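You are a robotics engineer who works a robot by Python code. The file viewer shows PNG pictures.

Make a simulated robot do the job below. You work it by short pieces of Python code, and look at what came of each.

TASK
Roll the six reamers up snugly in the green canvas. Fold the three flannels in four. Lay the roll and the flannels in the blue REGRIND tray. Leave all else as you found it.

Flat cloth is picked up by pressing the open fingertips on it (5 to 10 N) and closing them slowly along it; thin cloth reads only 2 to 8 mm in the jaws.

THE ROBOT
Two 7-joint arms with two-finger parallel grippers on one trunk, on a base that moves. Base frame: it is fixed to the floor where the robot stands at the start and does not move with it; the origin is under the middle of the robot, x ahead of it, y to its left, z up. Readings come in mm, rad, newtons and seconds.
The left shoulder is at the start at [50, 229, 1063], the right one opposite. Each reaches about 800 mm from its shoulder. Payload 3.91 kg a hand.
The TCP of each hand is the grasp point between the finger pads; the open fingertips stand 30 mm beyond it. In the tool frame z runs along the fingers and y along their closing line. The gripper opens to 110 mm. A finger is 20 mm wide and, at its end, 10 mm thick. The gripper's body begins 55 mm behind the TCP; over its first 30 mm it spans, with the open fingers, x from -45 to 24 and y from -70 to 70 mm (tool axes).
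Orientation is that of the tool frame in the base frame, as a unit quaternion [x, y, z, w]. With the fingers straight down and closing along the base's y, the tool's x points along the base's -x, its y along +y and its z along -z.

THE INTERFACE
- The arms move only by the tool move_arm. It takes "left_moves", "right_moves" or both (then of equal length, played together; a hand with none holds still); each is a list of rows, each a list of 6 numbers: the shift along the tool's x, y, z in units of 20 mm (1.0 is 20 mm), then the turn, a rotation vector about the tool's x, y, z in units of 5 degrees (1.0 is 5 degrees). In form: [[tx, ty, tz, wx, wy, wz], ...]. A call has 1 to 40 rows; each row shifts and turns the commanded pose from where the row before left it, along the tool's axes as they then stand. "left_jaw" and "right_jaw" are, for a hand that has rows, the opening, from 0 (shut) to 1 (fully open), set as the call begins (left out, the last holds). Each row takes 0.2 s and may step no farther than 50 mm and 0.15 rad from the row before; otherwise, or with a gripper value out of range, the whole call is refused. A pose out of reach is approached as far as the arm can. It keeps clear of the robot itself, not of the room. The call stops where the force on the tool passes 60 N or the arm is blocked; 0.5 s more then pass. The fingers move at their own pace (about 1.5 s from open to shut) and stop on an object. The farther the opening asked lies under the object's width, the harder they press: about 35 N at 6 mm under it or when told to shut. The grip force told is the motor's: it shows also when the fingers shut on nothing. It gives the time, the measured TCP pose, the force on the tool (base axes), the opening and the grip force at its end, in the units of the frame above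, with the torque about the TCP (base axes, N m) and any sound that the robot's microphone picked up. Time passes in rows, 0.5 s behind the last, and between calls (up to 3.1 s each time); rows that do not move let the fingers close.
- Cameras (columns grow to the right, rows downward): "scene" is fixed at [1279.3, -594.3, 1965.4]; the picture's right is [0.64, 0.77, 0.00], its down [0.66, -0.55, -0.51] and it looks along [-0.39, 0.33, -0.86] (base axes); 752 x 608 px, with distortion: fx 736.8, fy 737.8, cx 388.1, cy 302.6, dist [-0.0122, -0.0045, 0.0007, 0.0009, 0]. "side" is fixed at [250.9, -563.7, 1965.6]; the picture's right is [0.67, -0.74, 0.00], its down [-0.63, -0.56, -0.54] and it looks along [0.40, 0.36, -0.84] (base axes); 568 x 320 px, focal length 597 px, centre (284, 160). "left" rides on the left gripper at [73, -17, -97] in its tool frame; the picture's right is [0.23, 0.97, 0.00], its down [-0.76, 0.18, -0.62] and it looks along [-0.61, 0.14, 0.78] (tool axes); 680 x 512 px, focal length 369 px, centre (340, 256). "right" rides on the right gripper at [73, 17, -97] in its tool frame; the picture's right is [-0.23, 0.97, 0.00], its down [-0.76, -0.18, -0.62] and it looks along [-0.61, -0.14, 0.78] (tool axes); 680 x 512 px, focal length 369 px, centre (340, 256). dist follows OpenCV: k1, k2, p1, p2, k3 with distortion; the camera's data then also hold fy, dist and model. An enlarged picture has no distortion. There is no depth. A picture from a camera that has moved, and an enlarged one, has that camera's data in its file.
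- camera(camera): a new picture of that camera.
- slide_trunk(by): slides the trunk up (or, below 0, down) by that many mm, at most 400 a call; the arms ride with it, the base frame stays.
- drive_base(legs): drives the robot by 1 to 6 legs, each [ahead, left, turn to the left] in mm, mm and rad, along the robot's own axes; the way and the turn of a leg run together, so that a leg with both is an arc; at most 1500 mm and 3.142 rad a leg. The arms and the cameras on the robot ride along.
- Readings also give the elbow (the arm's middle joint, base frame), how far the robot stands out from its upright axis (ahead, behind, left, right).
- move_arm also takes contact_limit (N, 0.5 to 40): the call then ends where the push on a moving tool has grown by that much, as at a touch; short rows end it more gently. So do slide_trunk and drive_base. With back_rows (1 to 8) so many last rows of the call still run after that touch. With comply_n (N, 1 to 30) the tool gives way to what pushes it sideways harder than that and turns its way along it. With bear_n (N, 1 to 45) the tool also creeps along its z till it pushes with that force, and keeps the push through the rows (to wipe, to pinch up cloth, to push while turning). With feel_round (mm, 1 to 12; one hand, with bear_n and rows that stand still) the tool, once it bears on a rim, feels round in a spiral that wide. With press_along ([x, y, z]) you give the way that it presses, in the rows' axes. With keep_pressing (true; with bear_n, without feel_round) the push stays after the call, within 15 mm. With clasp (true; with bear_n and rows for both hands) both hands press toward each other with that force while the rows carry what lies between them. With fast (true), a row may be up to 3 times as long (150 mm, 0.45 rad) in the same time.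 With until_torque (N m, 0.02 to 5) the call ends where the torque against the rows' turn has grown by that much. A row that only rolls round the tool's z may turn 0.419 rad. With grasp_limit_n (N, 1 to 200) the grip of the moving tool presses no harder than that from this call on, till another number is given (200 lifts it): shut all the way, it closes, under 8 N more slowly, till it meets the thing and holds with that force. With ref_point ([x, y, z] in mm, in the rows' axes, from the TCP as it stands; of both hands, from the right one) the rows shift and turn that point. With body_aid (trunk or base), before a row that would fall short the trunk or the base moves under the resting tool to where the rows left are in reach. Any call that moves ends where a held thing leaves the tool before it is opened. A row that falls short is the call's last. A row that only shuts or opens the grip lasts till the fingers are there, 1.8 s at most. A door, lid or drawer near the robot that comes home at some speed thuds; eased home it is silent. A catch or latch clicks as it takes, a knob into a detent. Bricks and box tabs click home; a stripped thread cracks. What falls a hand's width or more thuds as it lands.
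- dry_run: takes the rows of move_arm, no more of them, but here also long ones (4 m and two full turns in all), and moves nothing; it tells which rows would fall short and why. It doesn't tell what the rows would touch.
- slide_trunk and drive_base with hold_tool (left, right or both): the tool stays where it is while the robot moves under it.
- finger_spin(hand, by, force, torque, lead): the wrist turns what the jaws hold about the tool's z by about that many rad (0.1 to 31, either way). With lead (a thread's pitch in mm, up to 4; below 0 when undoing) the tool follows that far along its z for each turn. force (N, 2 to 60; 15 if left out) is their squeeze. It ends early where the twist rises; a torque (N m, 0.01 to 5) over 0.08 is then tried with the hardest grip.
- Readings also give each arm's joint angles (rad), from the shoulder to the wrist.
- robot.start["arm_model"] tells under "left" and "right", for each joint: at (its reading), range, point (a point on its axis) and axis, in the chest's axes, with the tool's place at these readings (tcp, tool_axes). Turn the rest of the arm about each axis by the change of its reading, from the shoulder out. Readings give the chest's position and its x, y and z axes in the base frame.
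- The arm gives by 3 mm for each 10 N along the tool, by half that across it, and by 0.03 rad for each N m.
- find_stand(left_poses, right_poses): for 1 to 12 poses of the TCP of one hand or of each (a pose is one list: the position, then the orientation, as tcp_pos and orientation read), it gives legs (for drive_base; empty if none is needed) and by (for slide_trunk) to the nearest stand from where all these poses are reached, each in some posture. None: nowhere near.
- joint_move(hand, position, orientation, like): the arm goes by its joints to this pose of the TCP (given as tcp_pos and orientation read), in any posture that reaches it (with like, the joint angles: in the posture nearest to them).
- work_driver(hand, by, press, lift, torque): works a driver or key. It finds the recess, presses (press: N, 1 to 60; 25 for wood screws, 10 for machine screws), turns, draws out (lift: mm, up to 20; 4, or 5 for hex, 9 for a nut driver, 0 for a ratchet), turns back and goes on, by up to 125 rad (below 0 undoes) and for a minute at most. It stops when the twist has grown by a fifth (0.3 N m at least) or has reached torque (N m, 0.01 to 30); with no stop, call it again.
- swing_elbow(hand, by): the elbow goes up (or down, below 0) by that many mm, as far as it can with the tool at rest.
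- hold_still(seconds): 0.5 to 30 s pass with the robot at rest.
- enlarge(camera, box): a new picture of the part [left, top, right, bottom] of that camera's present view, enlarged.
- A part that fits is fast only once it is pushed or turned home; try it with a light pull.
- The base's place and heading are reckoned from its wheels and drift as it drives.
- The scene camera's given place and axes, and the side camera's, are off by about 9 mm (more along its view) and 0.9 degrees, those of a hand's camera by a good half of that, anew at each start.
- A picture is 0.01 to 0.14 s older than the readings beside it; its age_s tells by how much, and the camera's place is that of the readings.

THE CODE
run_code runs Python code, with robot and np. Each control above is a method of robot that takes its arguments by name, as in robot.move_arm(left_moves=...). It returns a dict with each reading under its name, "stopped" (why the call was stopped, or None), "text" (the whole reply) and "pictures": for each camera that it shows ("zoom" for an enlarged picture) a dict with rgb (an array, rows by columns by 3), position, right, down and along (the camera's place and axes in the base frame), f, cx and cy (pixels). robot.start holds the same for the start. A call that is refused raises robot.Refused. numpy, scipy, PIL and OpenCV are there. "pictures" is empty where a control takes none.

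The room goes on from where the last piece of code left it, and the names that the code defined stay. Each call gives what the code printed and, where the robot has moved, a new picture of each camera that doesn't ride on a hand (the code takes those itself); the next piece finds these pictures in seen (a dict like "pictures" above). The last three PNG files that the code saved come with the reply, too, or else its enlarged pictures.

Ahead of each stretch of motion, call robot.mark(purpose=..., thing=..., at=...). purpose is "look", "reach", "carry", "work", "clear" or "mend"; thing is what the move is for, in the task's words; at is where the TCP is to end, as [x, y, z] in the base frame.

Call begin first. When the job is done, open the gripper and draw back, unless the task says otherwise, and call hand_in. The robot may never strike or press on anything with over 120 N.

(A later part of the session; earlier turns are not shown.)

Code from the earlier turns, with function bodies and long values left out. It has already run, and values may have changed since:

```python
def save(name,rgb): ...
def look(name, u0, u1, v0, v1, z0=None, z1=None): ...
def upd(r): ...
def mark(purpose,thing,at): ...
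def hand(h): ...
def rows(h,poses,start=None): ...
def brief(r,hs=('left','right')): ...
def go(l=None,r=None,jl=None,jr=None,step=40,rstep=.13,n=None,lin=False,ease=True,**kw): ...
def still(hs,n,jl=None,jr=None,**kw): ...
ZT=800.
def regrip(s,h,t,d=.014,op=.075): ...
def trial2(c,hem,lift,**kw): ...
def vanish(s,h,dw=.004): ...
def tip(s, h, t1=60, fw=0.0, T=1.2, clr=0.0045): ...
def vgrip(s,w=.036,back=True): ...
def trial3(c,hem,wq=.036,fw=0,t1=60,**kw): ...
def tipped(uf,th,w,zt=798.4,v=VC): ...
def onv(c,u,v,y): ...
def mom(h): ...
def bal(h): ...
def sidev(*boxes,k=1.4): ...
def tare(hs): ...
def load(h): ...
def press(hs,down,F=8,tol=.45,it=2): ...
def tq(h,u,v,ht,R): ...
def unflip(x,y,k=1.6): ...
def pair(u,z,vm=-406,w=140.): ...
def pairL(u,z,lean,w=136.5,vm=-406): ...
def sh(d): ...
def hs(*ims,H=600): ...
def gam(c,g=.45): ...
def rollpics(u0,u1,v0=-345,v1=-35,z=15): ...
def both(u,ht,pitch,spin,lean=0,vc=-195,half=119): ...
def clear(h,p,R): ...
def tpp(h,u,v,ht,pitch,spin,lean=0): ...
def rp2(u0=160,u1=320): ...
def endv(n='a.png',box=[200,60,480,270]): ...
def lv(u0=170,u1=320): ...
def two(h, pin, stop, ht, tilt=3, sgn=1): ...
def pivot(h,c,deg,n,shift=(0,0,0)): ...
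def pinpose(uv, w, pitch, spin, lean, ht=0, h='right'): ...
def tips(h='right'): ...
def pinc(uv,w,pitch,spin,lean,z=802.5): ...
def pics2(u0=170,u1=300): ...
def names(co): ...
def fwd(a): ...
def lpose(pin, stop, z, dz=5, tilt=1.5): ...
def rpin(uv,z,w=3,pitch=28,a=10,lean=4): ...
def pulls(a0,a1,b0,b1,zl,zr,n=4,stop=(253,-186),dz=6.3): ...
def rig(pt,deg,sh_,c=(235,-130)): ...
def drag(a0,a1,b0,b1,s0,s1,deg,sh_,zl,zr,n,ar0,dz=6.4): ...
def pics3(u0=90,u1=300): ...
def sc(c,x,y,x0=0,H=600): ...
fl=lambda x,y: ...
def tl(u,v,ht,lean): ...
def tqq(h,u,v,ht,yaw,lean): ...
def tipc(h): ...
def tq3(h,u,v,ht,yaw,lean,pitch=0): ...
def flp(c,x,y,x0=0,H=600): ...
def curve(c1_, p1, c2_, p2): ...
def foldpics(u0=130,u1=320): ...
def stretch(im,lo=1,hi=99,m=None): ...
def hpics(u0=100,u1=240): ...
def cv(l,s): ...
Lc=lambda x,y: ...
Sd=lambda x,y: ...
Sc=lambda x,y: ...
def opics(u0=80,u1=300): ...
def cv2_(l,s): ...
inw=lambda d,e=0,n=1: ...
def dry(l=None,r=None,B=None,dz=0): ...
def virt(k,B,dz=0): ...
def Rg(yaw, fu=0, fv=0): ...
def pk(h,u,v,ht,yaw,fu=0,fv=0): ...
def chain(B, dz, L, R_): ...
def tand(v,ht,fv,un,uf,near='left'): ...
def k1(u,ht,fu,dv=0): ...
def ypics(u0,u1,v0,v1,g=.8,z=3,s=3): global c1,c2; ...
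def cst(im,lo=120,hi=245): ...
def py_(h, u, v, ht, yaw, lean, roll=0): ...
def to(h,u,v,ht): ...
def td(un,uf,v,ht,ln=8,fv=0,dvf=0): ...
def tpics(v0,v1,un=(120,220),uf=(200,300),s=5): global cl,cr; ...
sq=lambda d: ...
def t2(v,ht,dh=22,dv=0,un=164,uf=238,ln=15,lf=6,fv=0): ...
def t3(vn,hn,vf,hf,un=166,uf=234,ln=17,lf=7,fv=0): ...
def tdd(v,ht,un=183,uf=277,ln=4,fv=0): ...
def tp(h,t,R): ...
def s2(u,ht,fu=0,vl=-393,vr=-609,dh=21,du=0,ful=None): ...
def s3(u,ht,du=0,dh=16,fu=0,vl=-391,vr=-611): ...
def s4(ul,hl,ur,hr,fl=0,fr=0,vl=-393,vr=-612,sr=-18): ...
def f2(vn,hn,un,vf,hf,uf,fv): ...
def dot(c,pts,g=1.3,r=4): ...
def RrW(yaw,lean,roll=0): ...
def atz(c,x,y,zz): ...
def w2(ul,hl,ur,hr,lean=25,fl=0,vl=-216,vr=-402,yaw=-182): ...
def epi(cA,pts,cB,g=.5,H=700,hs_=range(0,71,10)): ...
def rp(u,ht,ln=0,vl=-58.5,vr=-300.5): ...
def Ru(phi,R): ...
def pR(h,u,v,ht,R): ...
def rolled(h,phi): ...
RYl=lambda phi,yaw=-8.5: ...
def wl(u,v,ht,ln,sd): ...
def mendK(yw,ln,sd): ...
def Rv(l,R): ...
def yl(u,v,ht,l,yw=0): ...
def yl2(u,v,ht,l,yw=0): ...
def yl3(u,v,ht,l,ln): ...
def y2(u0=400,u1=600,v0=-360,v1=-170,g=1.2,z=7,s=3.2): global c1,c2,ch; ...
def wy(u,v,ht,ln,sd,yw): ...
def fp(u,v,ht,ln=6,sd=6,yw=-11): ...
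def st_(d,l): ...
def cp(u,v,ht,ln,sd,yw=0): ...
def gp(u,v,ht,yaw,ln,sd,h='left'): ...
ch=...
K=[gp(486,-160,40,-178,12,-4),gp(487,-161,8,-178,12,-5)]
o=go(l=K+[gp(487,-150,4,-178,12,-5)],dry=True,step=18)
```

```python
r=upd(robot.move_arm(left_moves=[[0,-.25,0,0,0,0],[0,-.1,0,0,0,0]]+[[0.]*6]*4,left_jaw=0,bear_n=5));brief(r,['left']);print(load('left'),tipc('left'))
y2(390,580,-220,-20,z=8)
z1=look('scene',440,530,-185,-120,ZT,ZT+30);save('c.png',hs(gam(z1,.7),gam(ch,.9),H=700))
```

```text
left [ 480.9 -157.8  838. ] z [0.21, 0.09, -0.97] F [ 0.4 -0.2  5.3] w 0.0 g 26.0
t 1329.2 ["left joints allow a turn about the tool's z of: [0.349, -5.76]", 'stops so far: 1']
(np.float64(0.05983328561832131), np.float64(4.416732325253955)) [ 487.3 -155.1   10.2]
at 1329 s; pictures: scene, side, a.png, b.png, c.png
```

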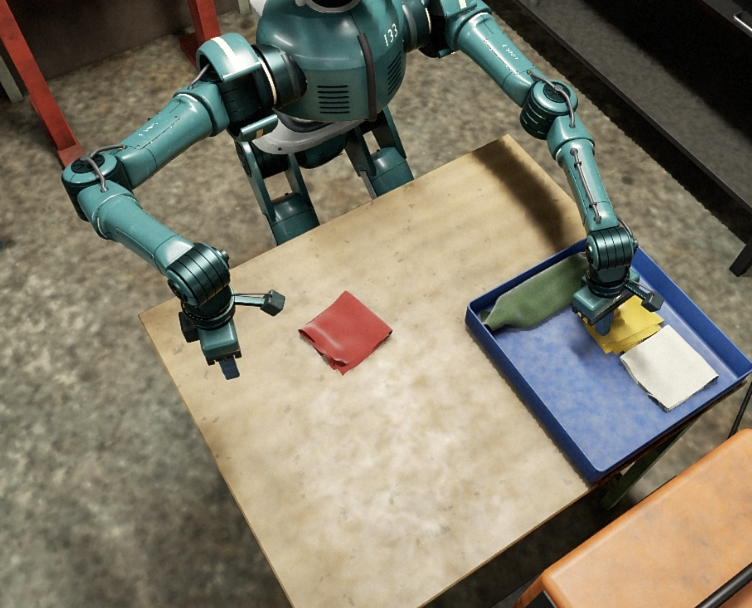

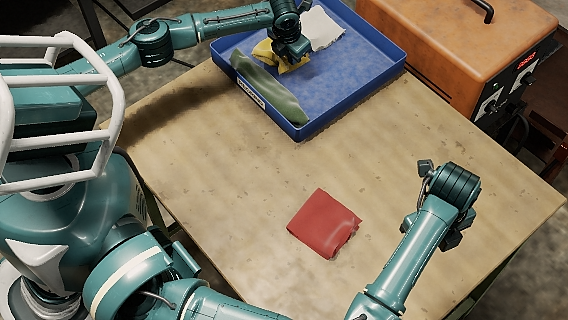

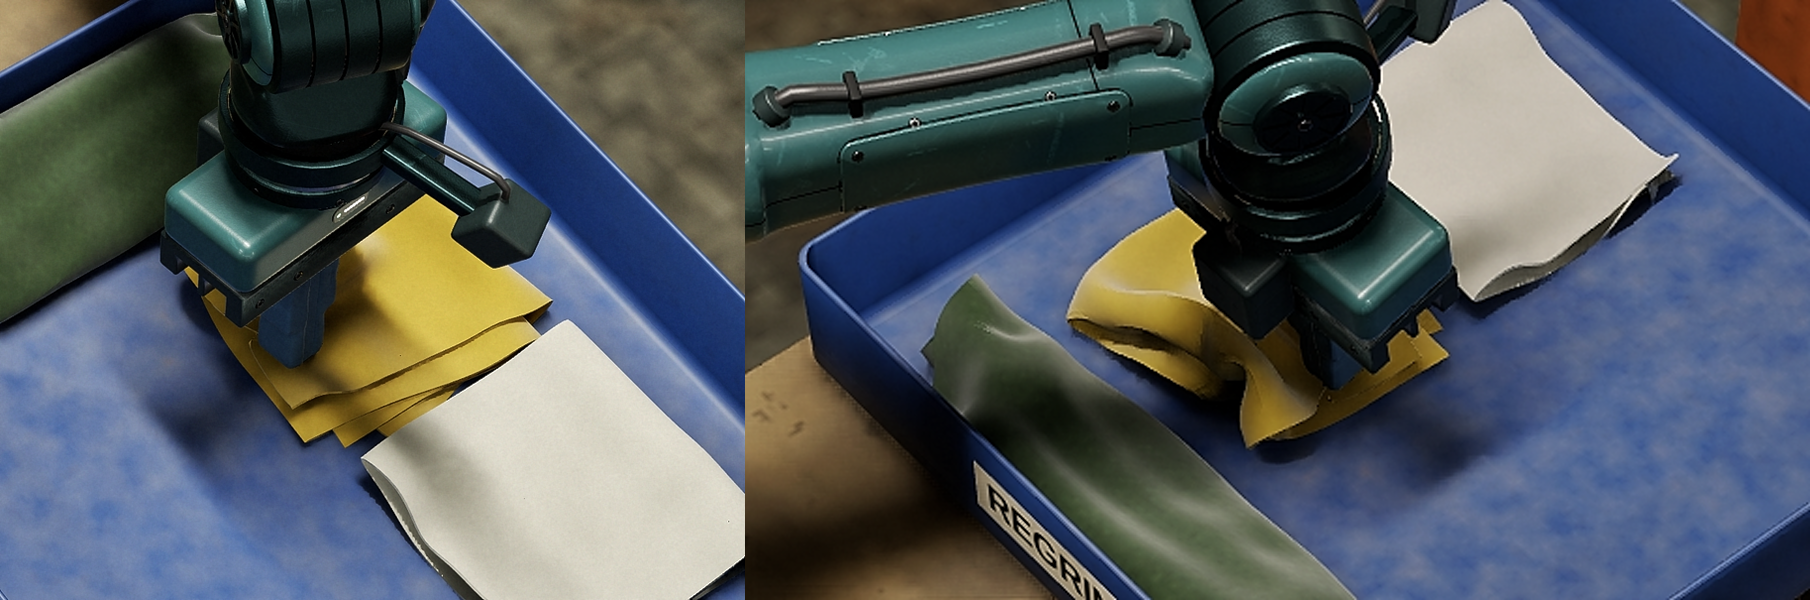

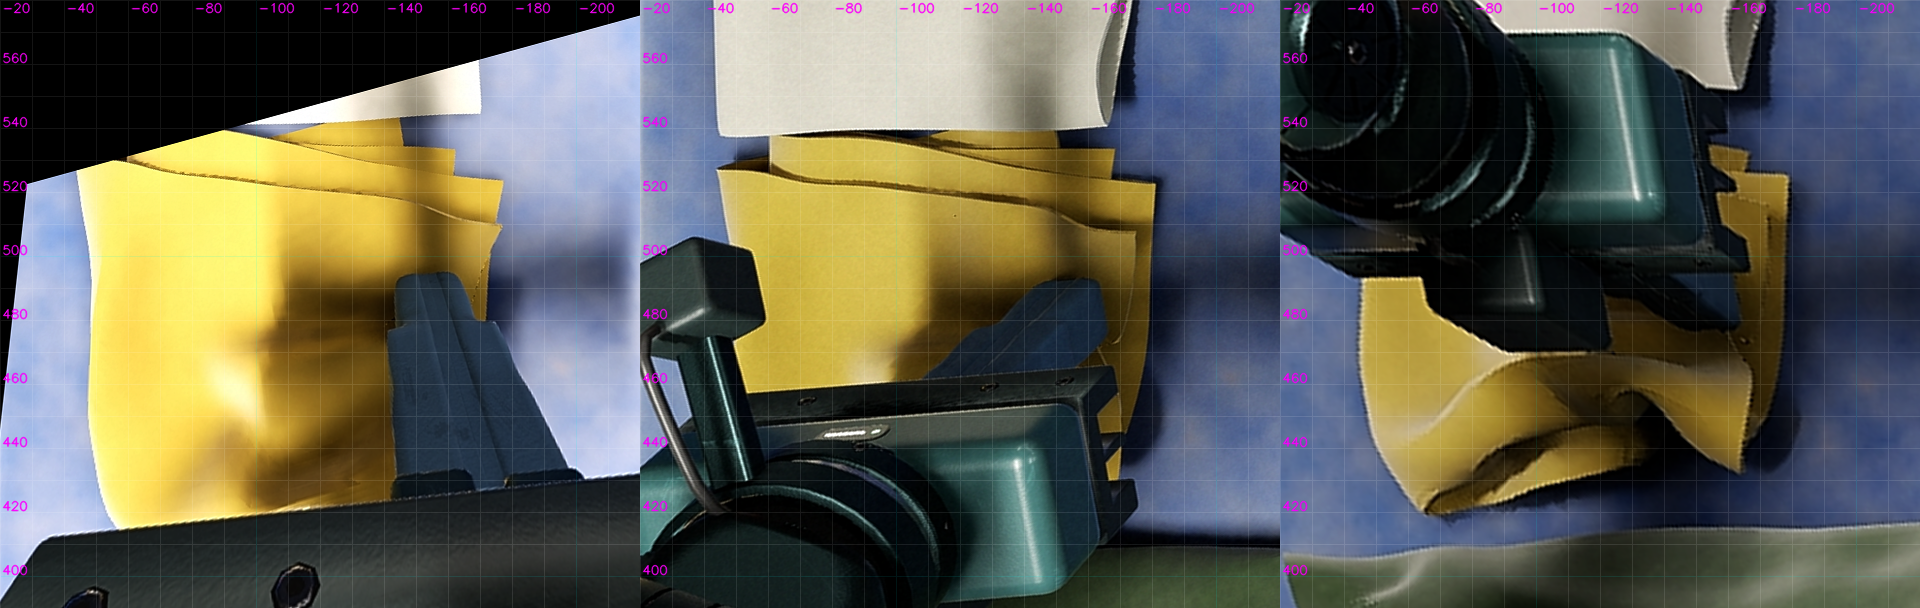

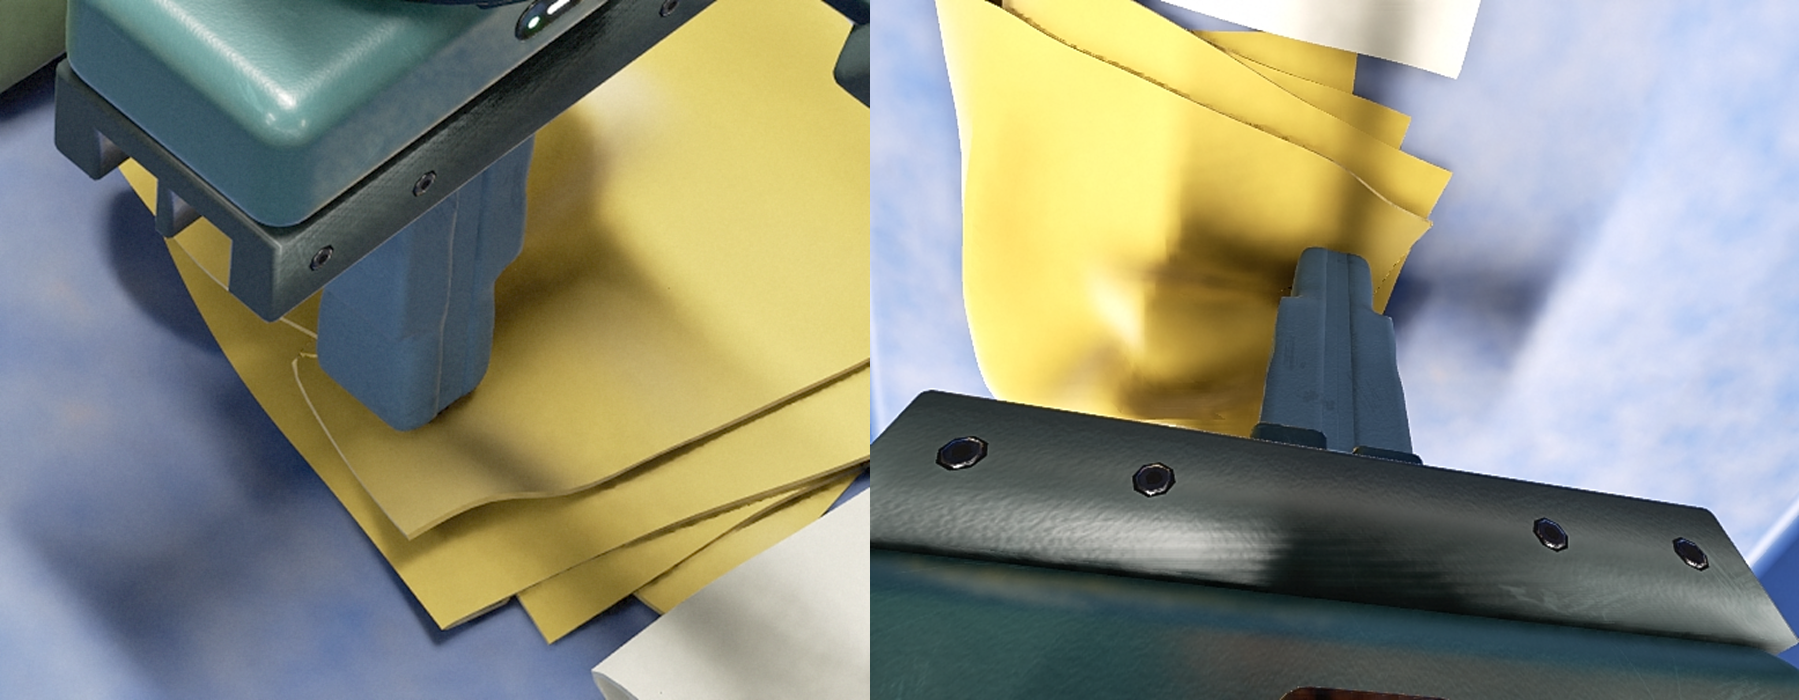

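```python
K=[gp(488,-157,20,-178,13,-6),gp(494,-168,22,-178,14,-11),gp(494,-168.5,9,-178,14,-12)]
o=go(l=K+[gp(494,-157,4,-178,14,-12)],dry=True,step=18)
if 'every row' in o['text']:
    mark('mend','yellow flannel',K[-1][0])
    r=go(l=K[:1],step=14)
    tare(['left'])
    r=go(l=K[1:],step=10,jl=26)
    r=still(['left'],5,bear_n=5)
    print(tipc('left'),load('left'))
    y2(390,580,-220,-20,z=8)
    z1=look('scene',450,540,-195,-130,ZT,ZT+30);save('c.png',hs(gam(z1,.7),gam(ch,.9),H=700))
```

```text
4 rows: every row is in reach
left [ 481.7 -158.6  848. ] z [0.22, 0.1, -0.97] F [0.1 0.7 0.7] w 0.0 g 26.2
t 1330.0 ["left joints allow a turn about the tool's z of: [0.349, -5.76]", 'stops so far: 1']
left [ 486.7 -174.9  840.2] z [0.24, 0.21, -0.95] F [-0.1  0.6  1. ] w 26.1 g 0.0
t 1331.3 ["left joints allow a turn about the tool's z of: [0.349, -5.585]", 'stops so far: 1']
left [ 487.7 -174.5  837.1] z [0.24, 0.21, -0.95] F [-3.   0.6  5.1] w 25.8 g 0.0
t 1332.5 ["left joints allow a turn about the tool's z of: [0.349, -5.585]", 'stops so far: 1']
[ 494.9 -168.3   10.1] (np.float64(-0.03698270877727583), np.float64(4.8519602640777055))
at 1332 s; pictures: scene, side, a.png, b.png, c.png
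```

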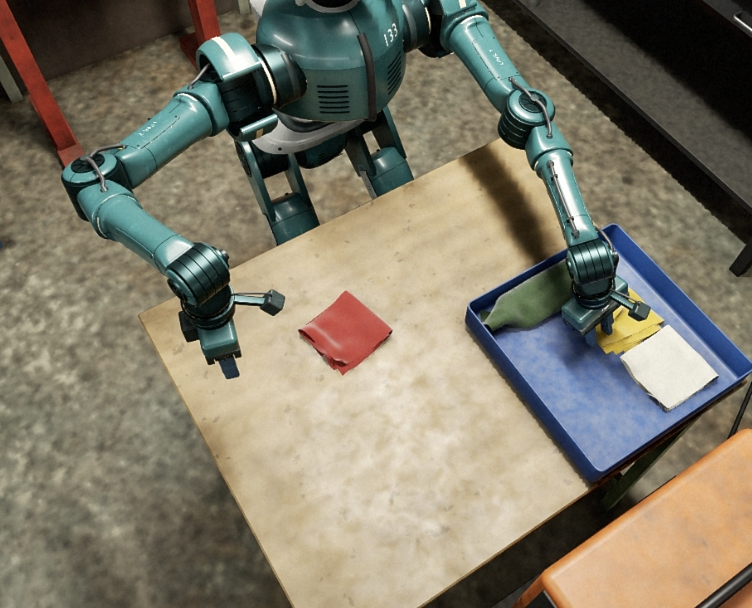

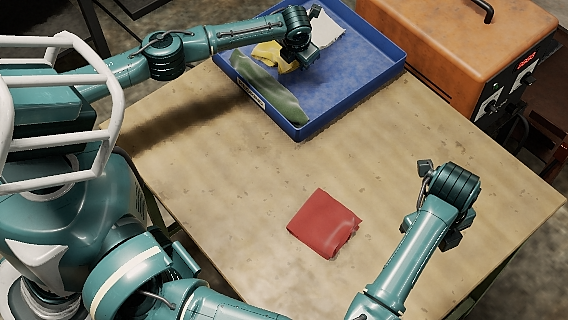

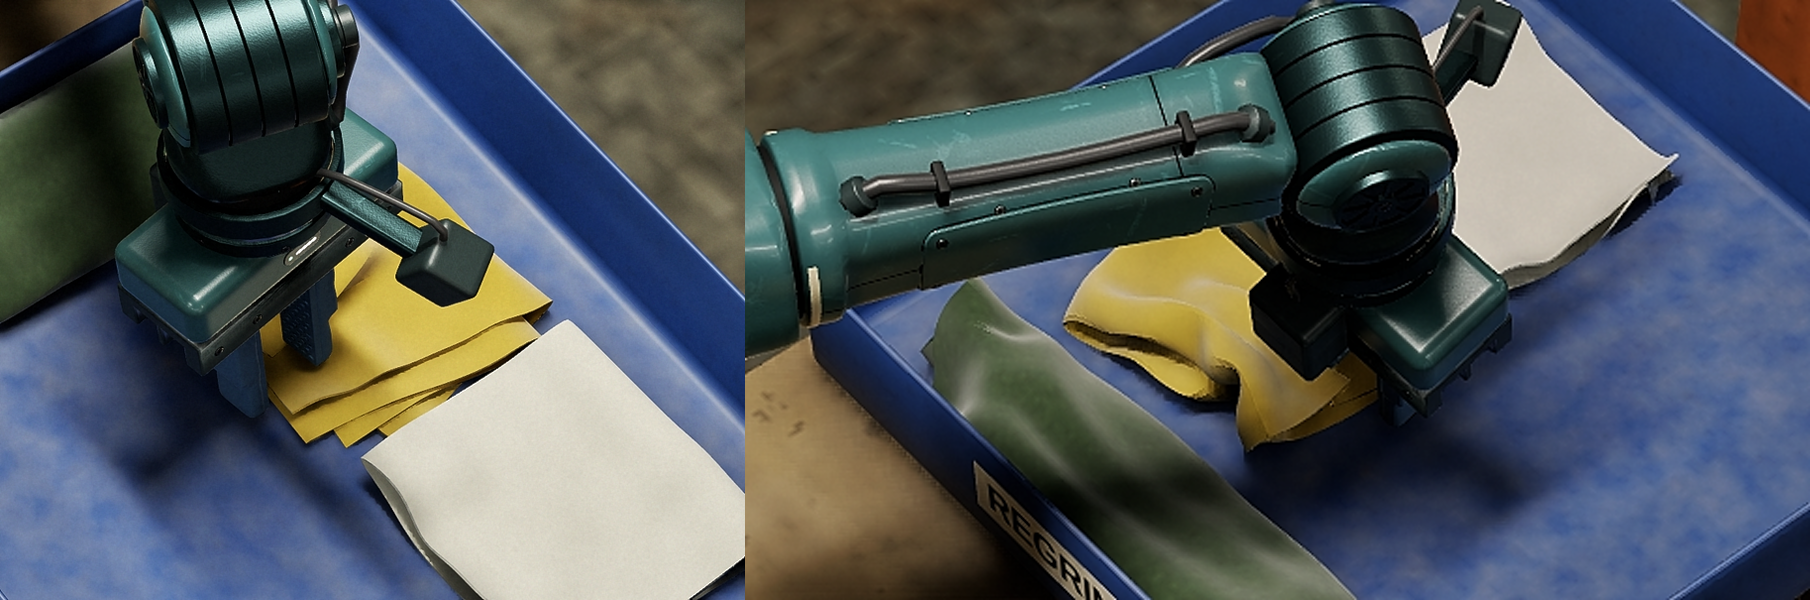

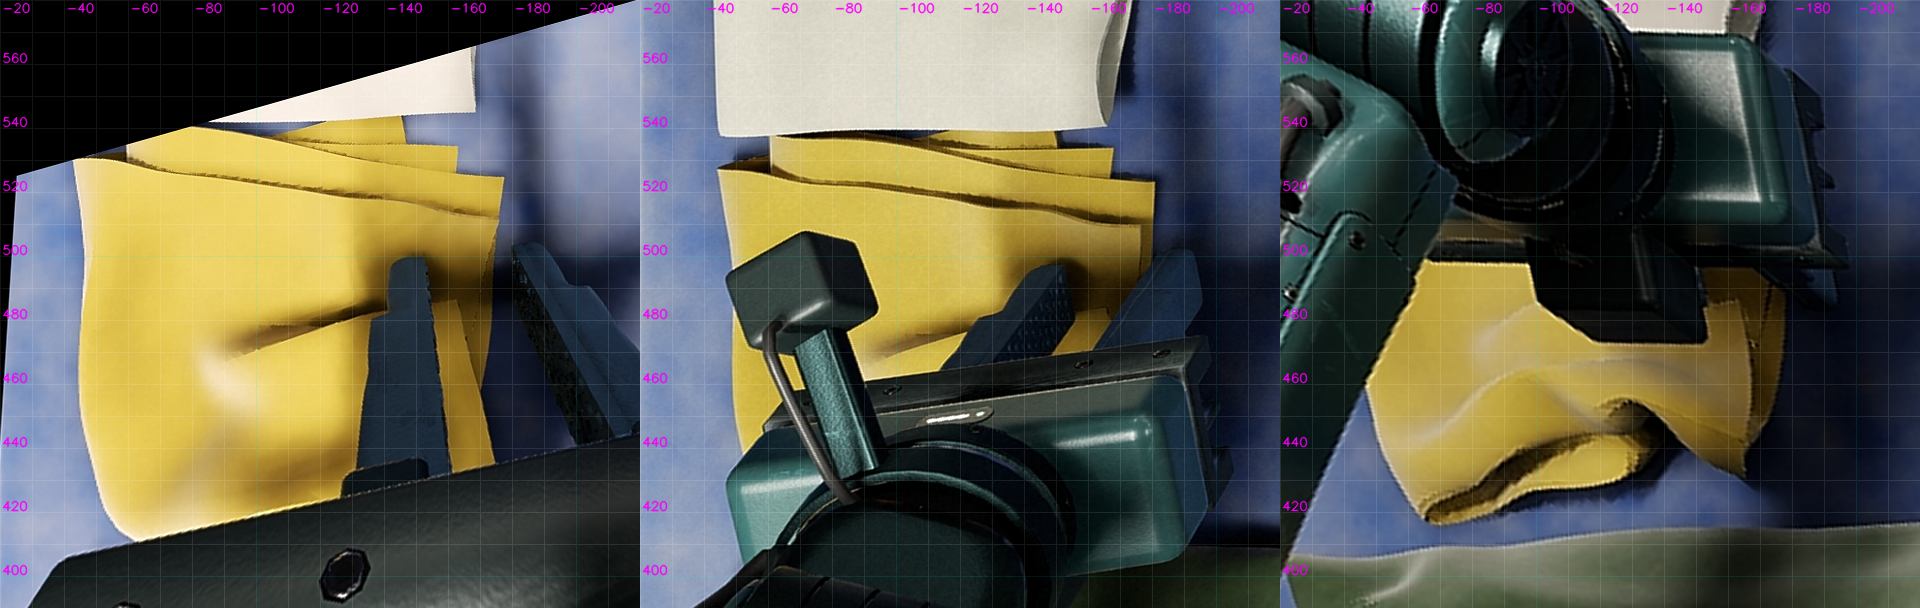

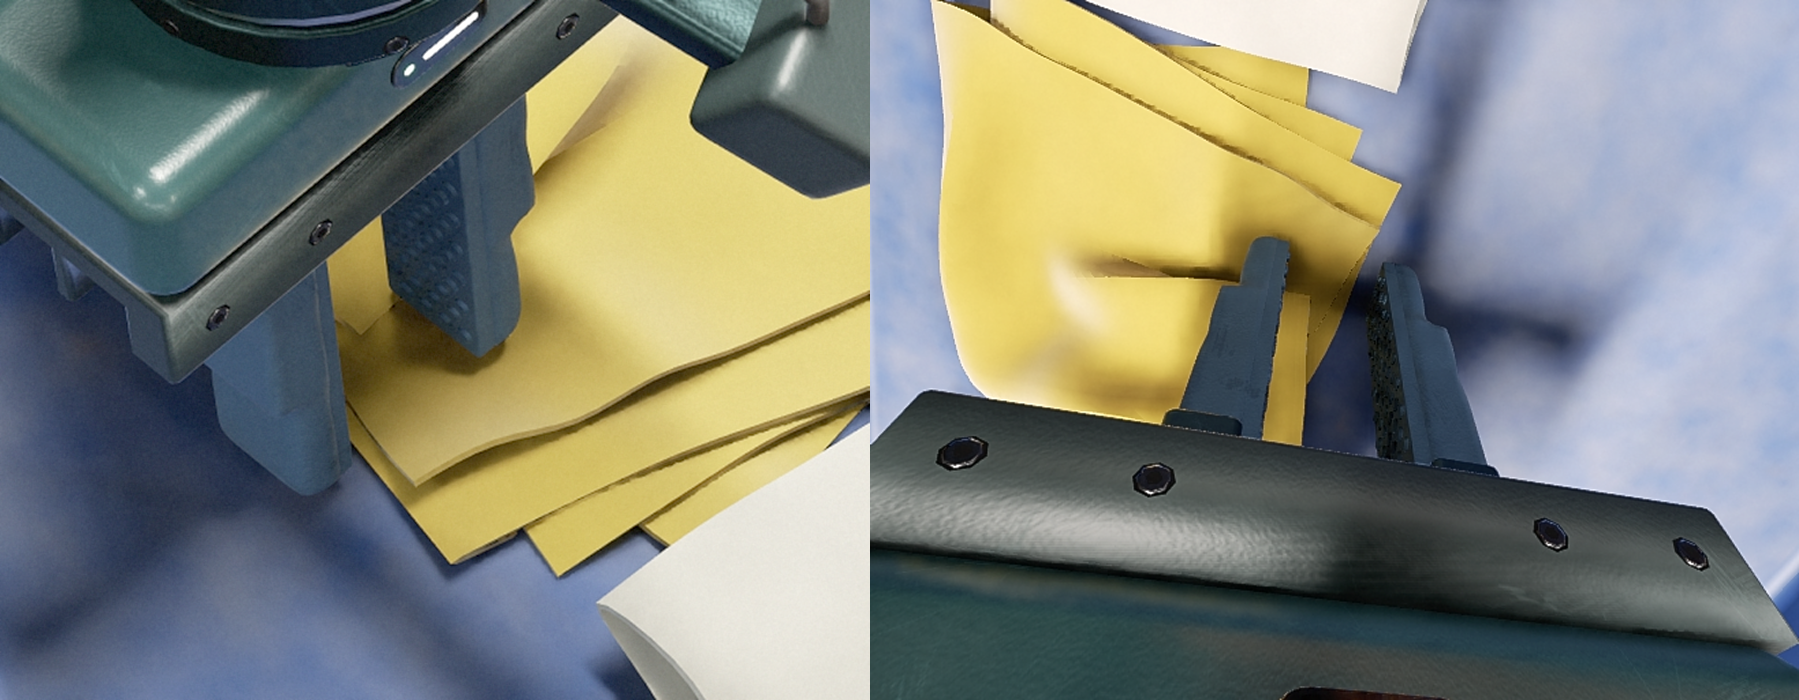

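```python
p,R=hand('left')
P=[(p+[0,7,-.6],R),(p+[0,11,-.6],R)]
rw=rows('left',P)+[[0.]*6]*4
r=upd(robot.move_arm(left_moves=rw,left_jaw=0,bear_n=5.5));brief(r,['left']);print(load('left'),tipc('left'))
y2(390,580,-220,-20,z=8)
z1=look('scene',450,540,-195,-130,ZT,ZT+30);save('c.png',hs(gam(z1,.7),gam(ch,.9),H=700))
```

```text
left [ 488.1 -163.   837.6] z [0.24, 0.21, -0.95] F [-0.6 -0.3  5.6] w 0.0 g 27.4
t 1333.8 ["left joints allow a turn about the tool's z of: [0.349, -5.585]", 'stops so far: 1']
(np.float64(0.047912782371937766), np.float64(4.923304915259509)) [ 495.3 -156.8   10.6]
at 1334 s; pictures: scene, side, a.png, b.png, c.png
```

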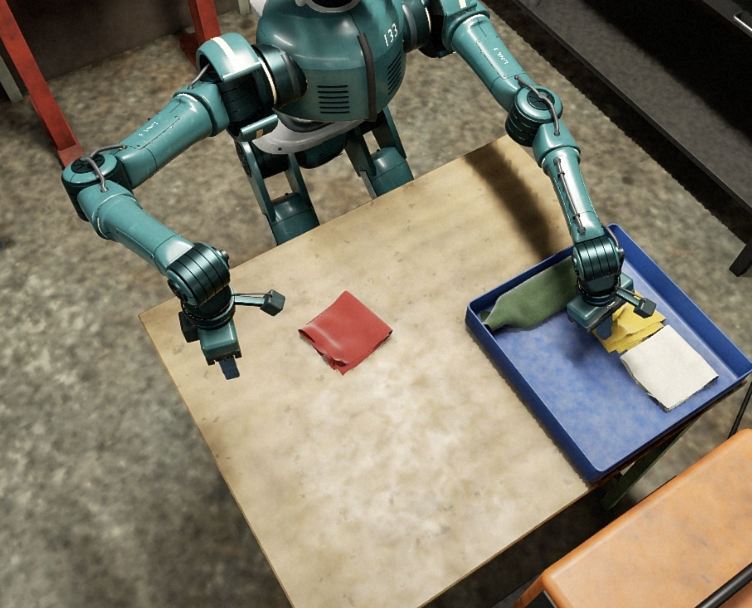

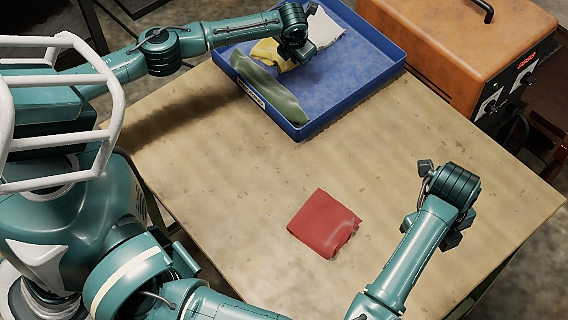

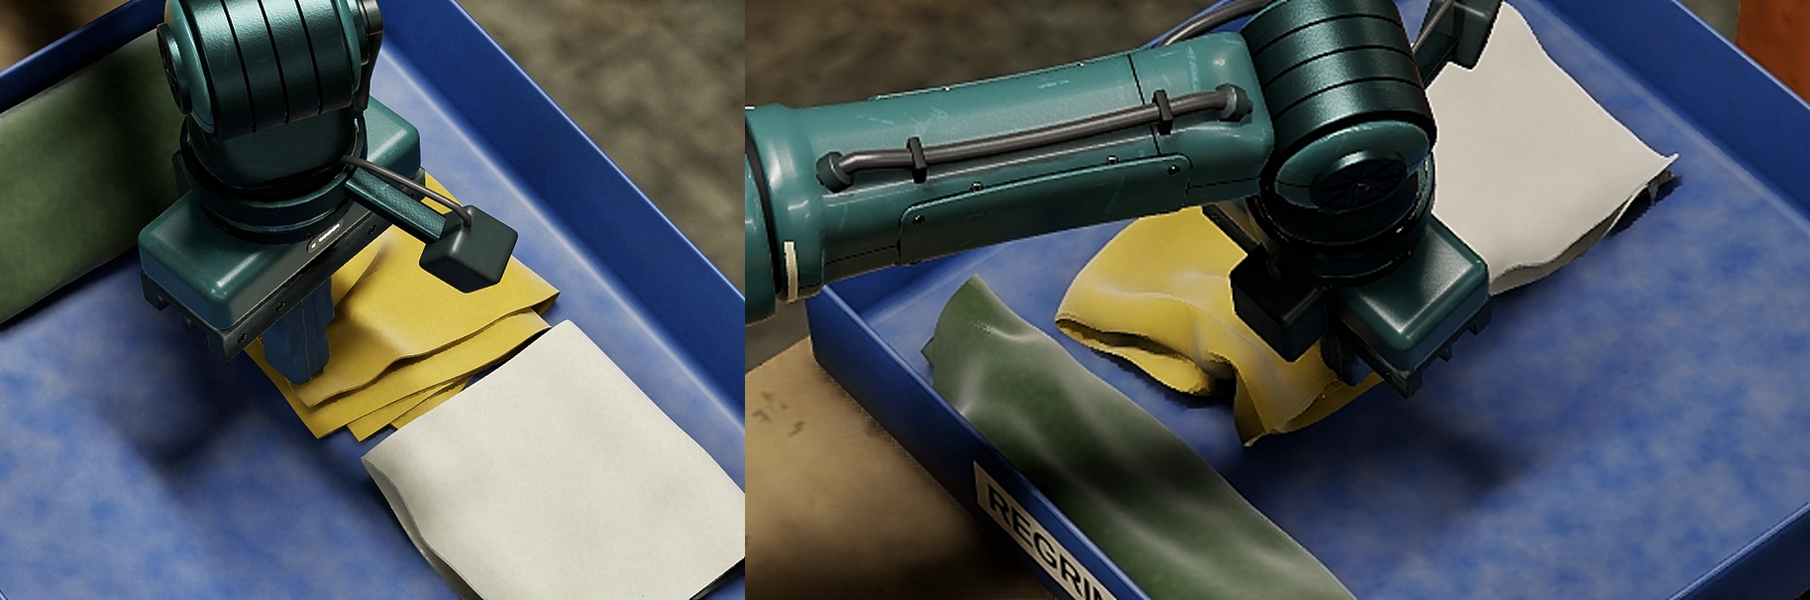

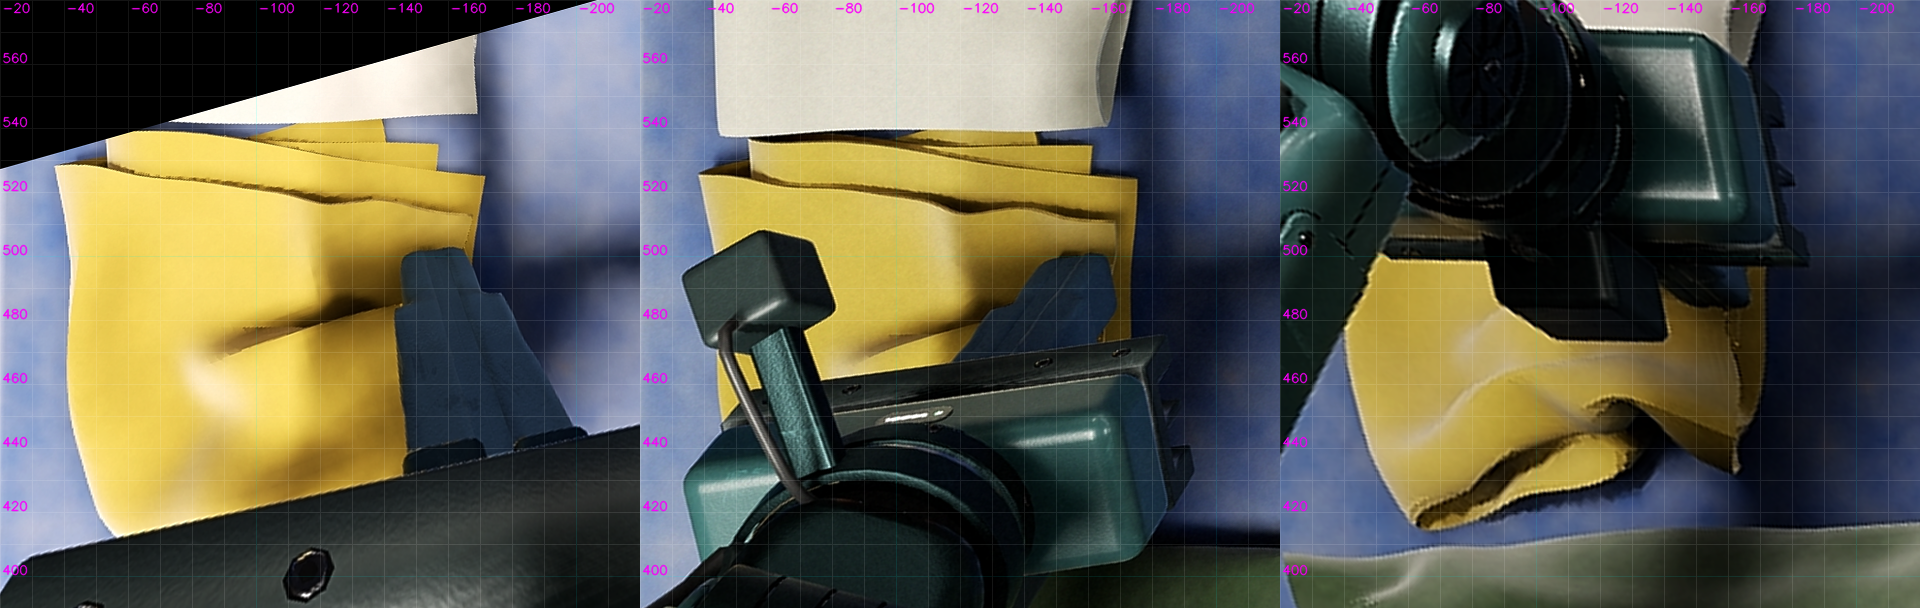

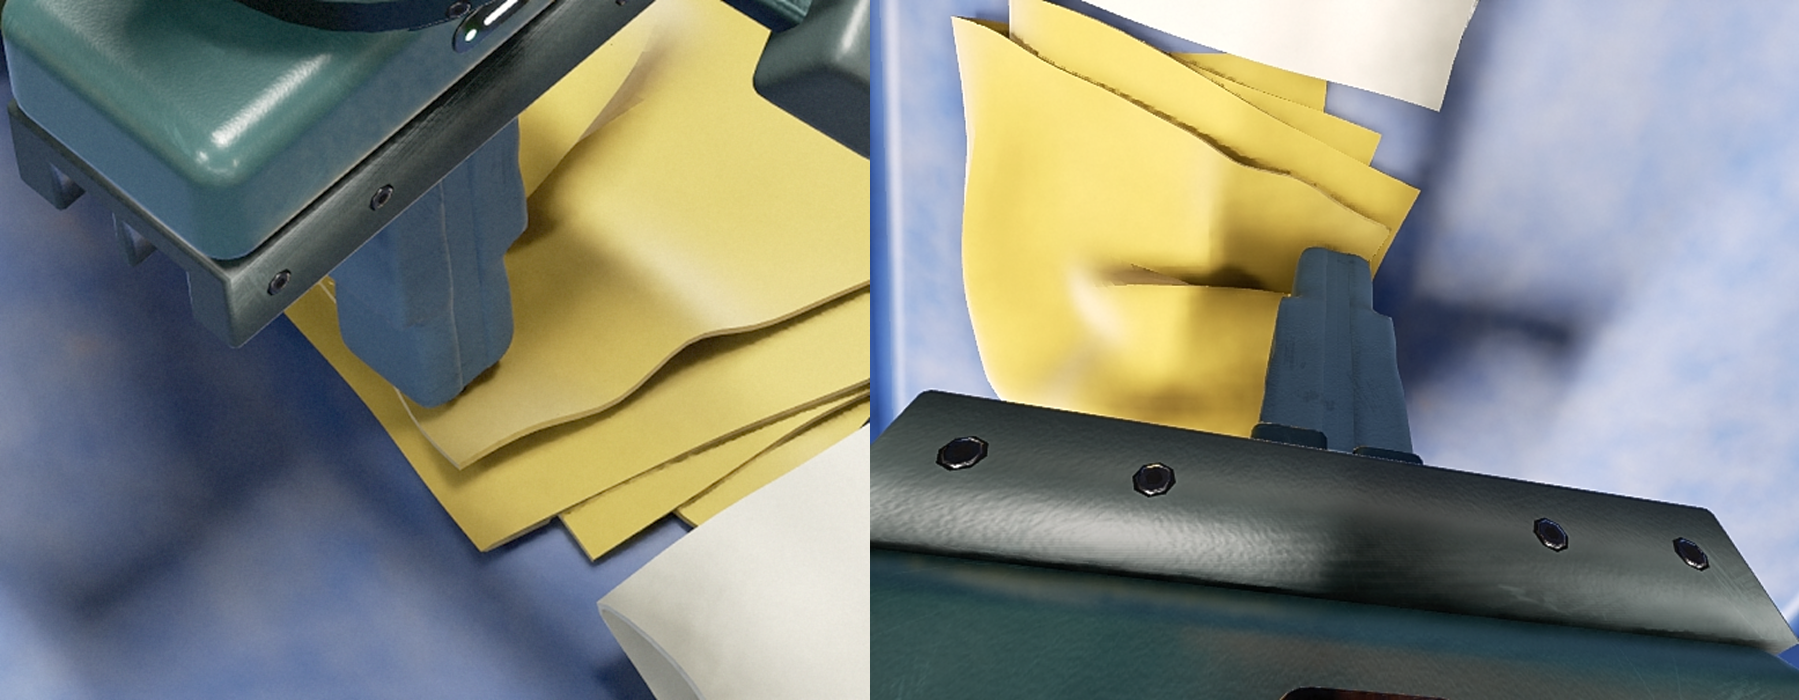

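```python
z2=look('side',405,480,-175,-40,ZT,ZT+30)
save('a.png',hs(gam(z2,.6),H=900))
```

```text
at 1334 s; pictures: a.png
```

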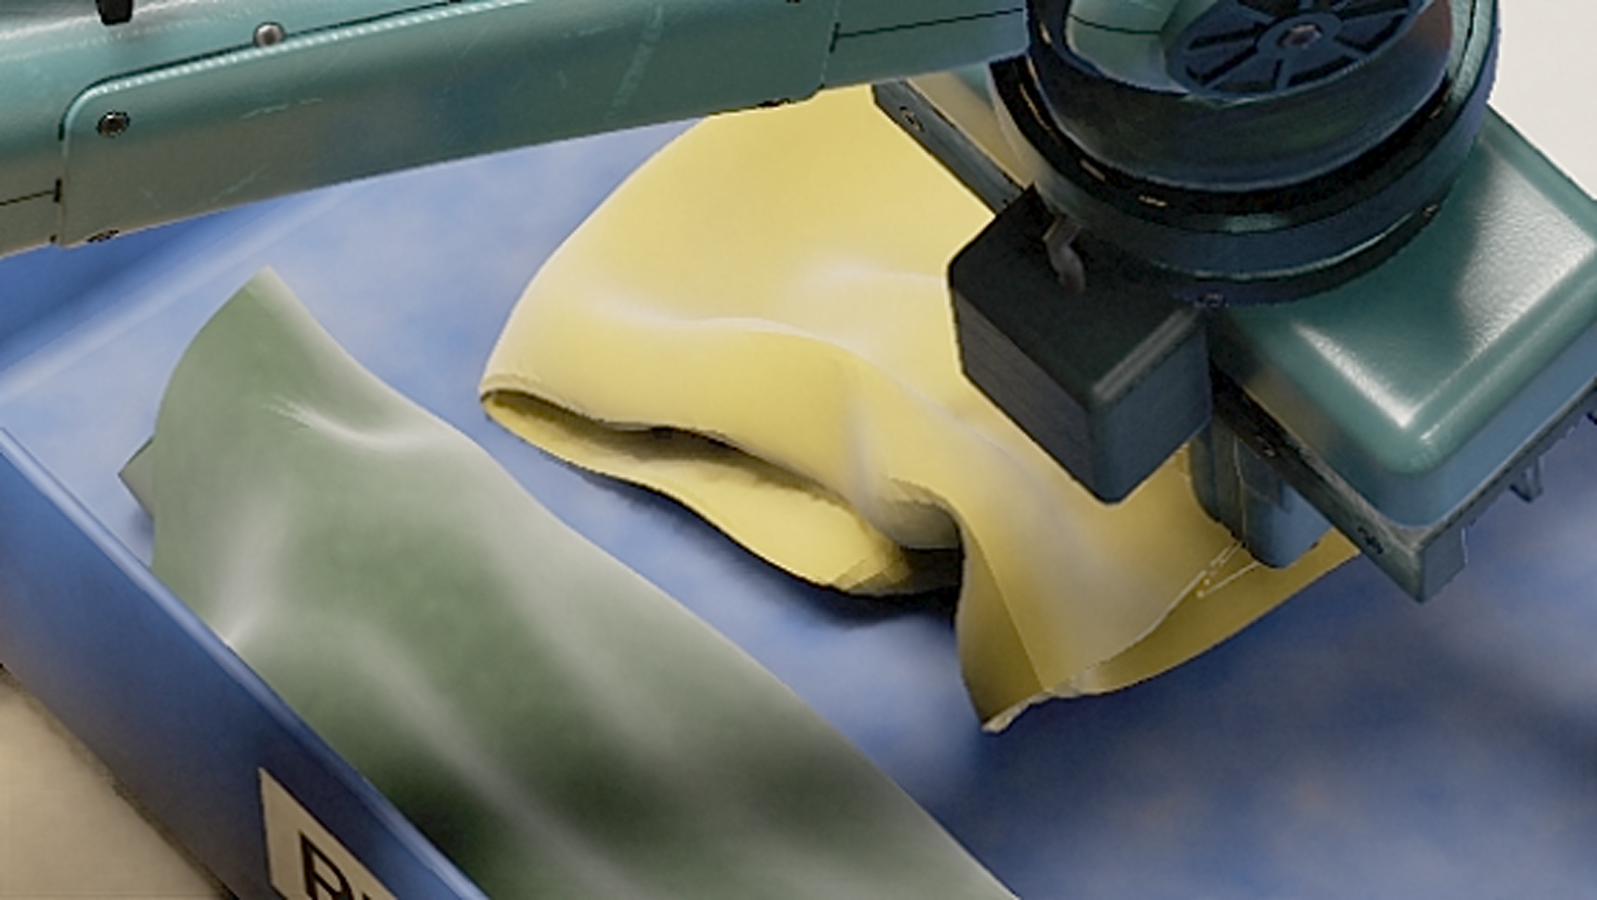

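```python
K=[gp(492,-156,34,-174,13,-12),fp(478,-146,46,2,-19,-40),fp(476,-144,38,0,-20,-25)]
o=go(l=K+[fp(476,-144,3,0,-20,-25)],dry=True,step=18)
if 'every row' in o['text']:
    mark('mend','yellow flannel',K[-1][0])
    r=go(l=K[:1],step=14)
    r=go(l=K[1:],step=18,jl=32)
    print(tipc('left'))
    y2(390,580,-220,-20,z=8)
    save('c.png',hs(gam(ch,.9),H=800))
```

```text
13 rows: every row is in reach
left [ 485.2 -161.8  863.1] z [0.22, 0.21, -0.95] F [0.1 0.4 0.5] w 0.0 g 27.8
t 1334.8 ["left joints allow a turn about the tool's z of: [0.349, -5.585]", 'stops so far: 1']
left [ 471.3 -153.9  867.6] z [0.15, 0.31, -0.94] F [0.3 0.  0.8] w 32.1 g 0.0
t 1337.1 ["left joints allow a turn about the tool's z of: [1.396, -4.538]", 'stops so far: 1']
[ 475.7 -144.5   40.8]
at 1337 s; pictures: scene, side, a.png, b.png, c.png
```

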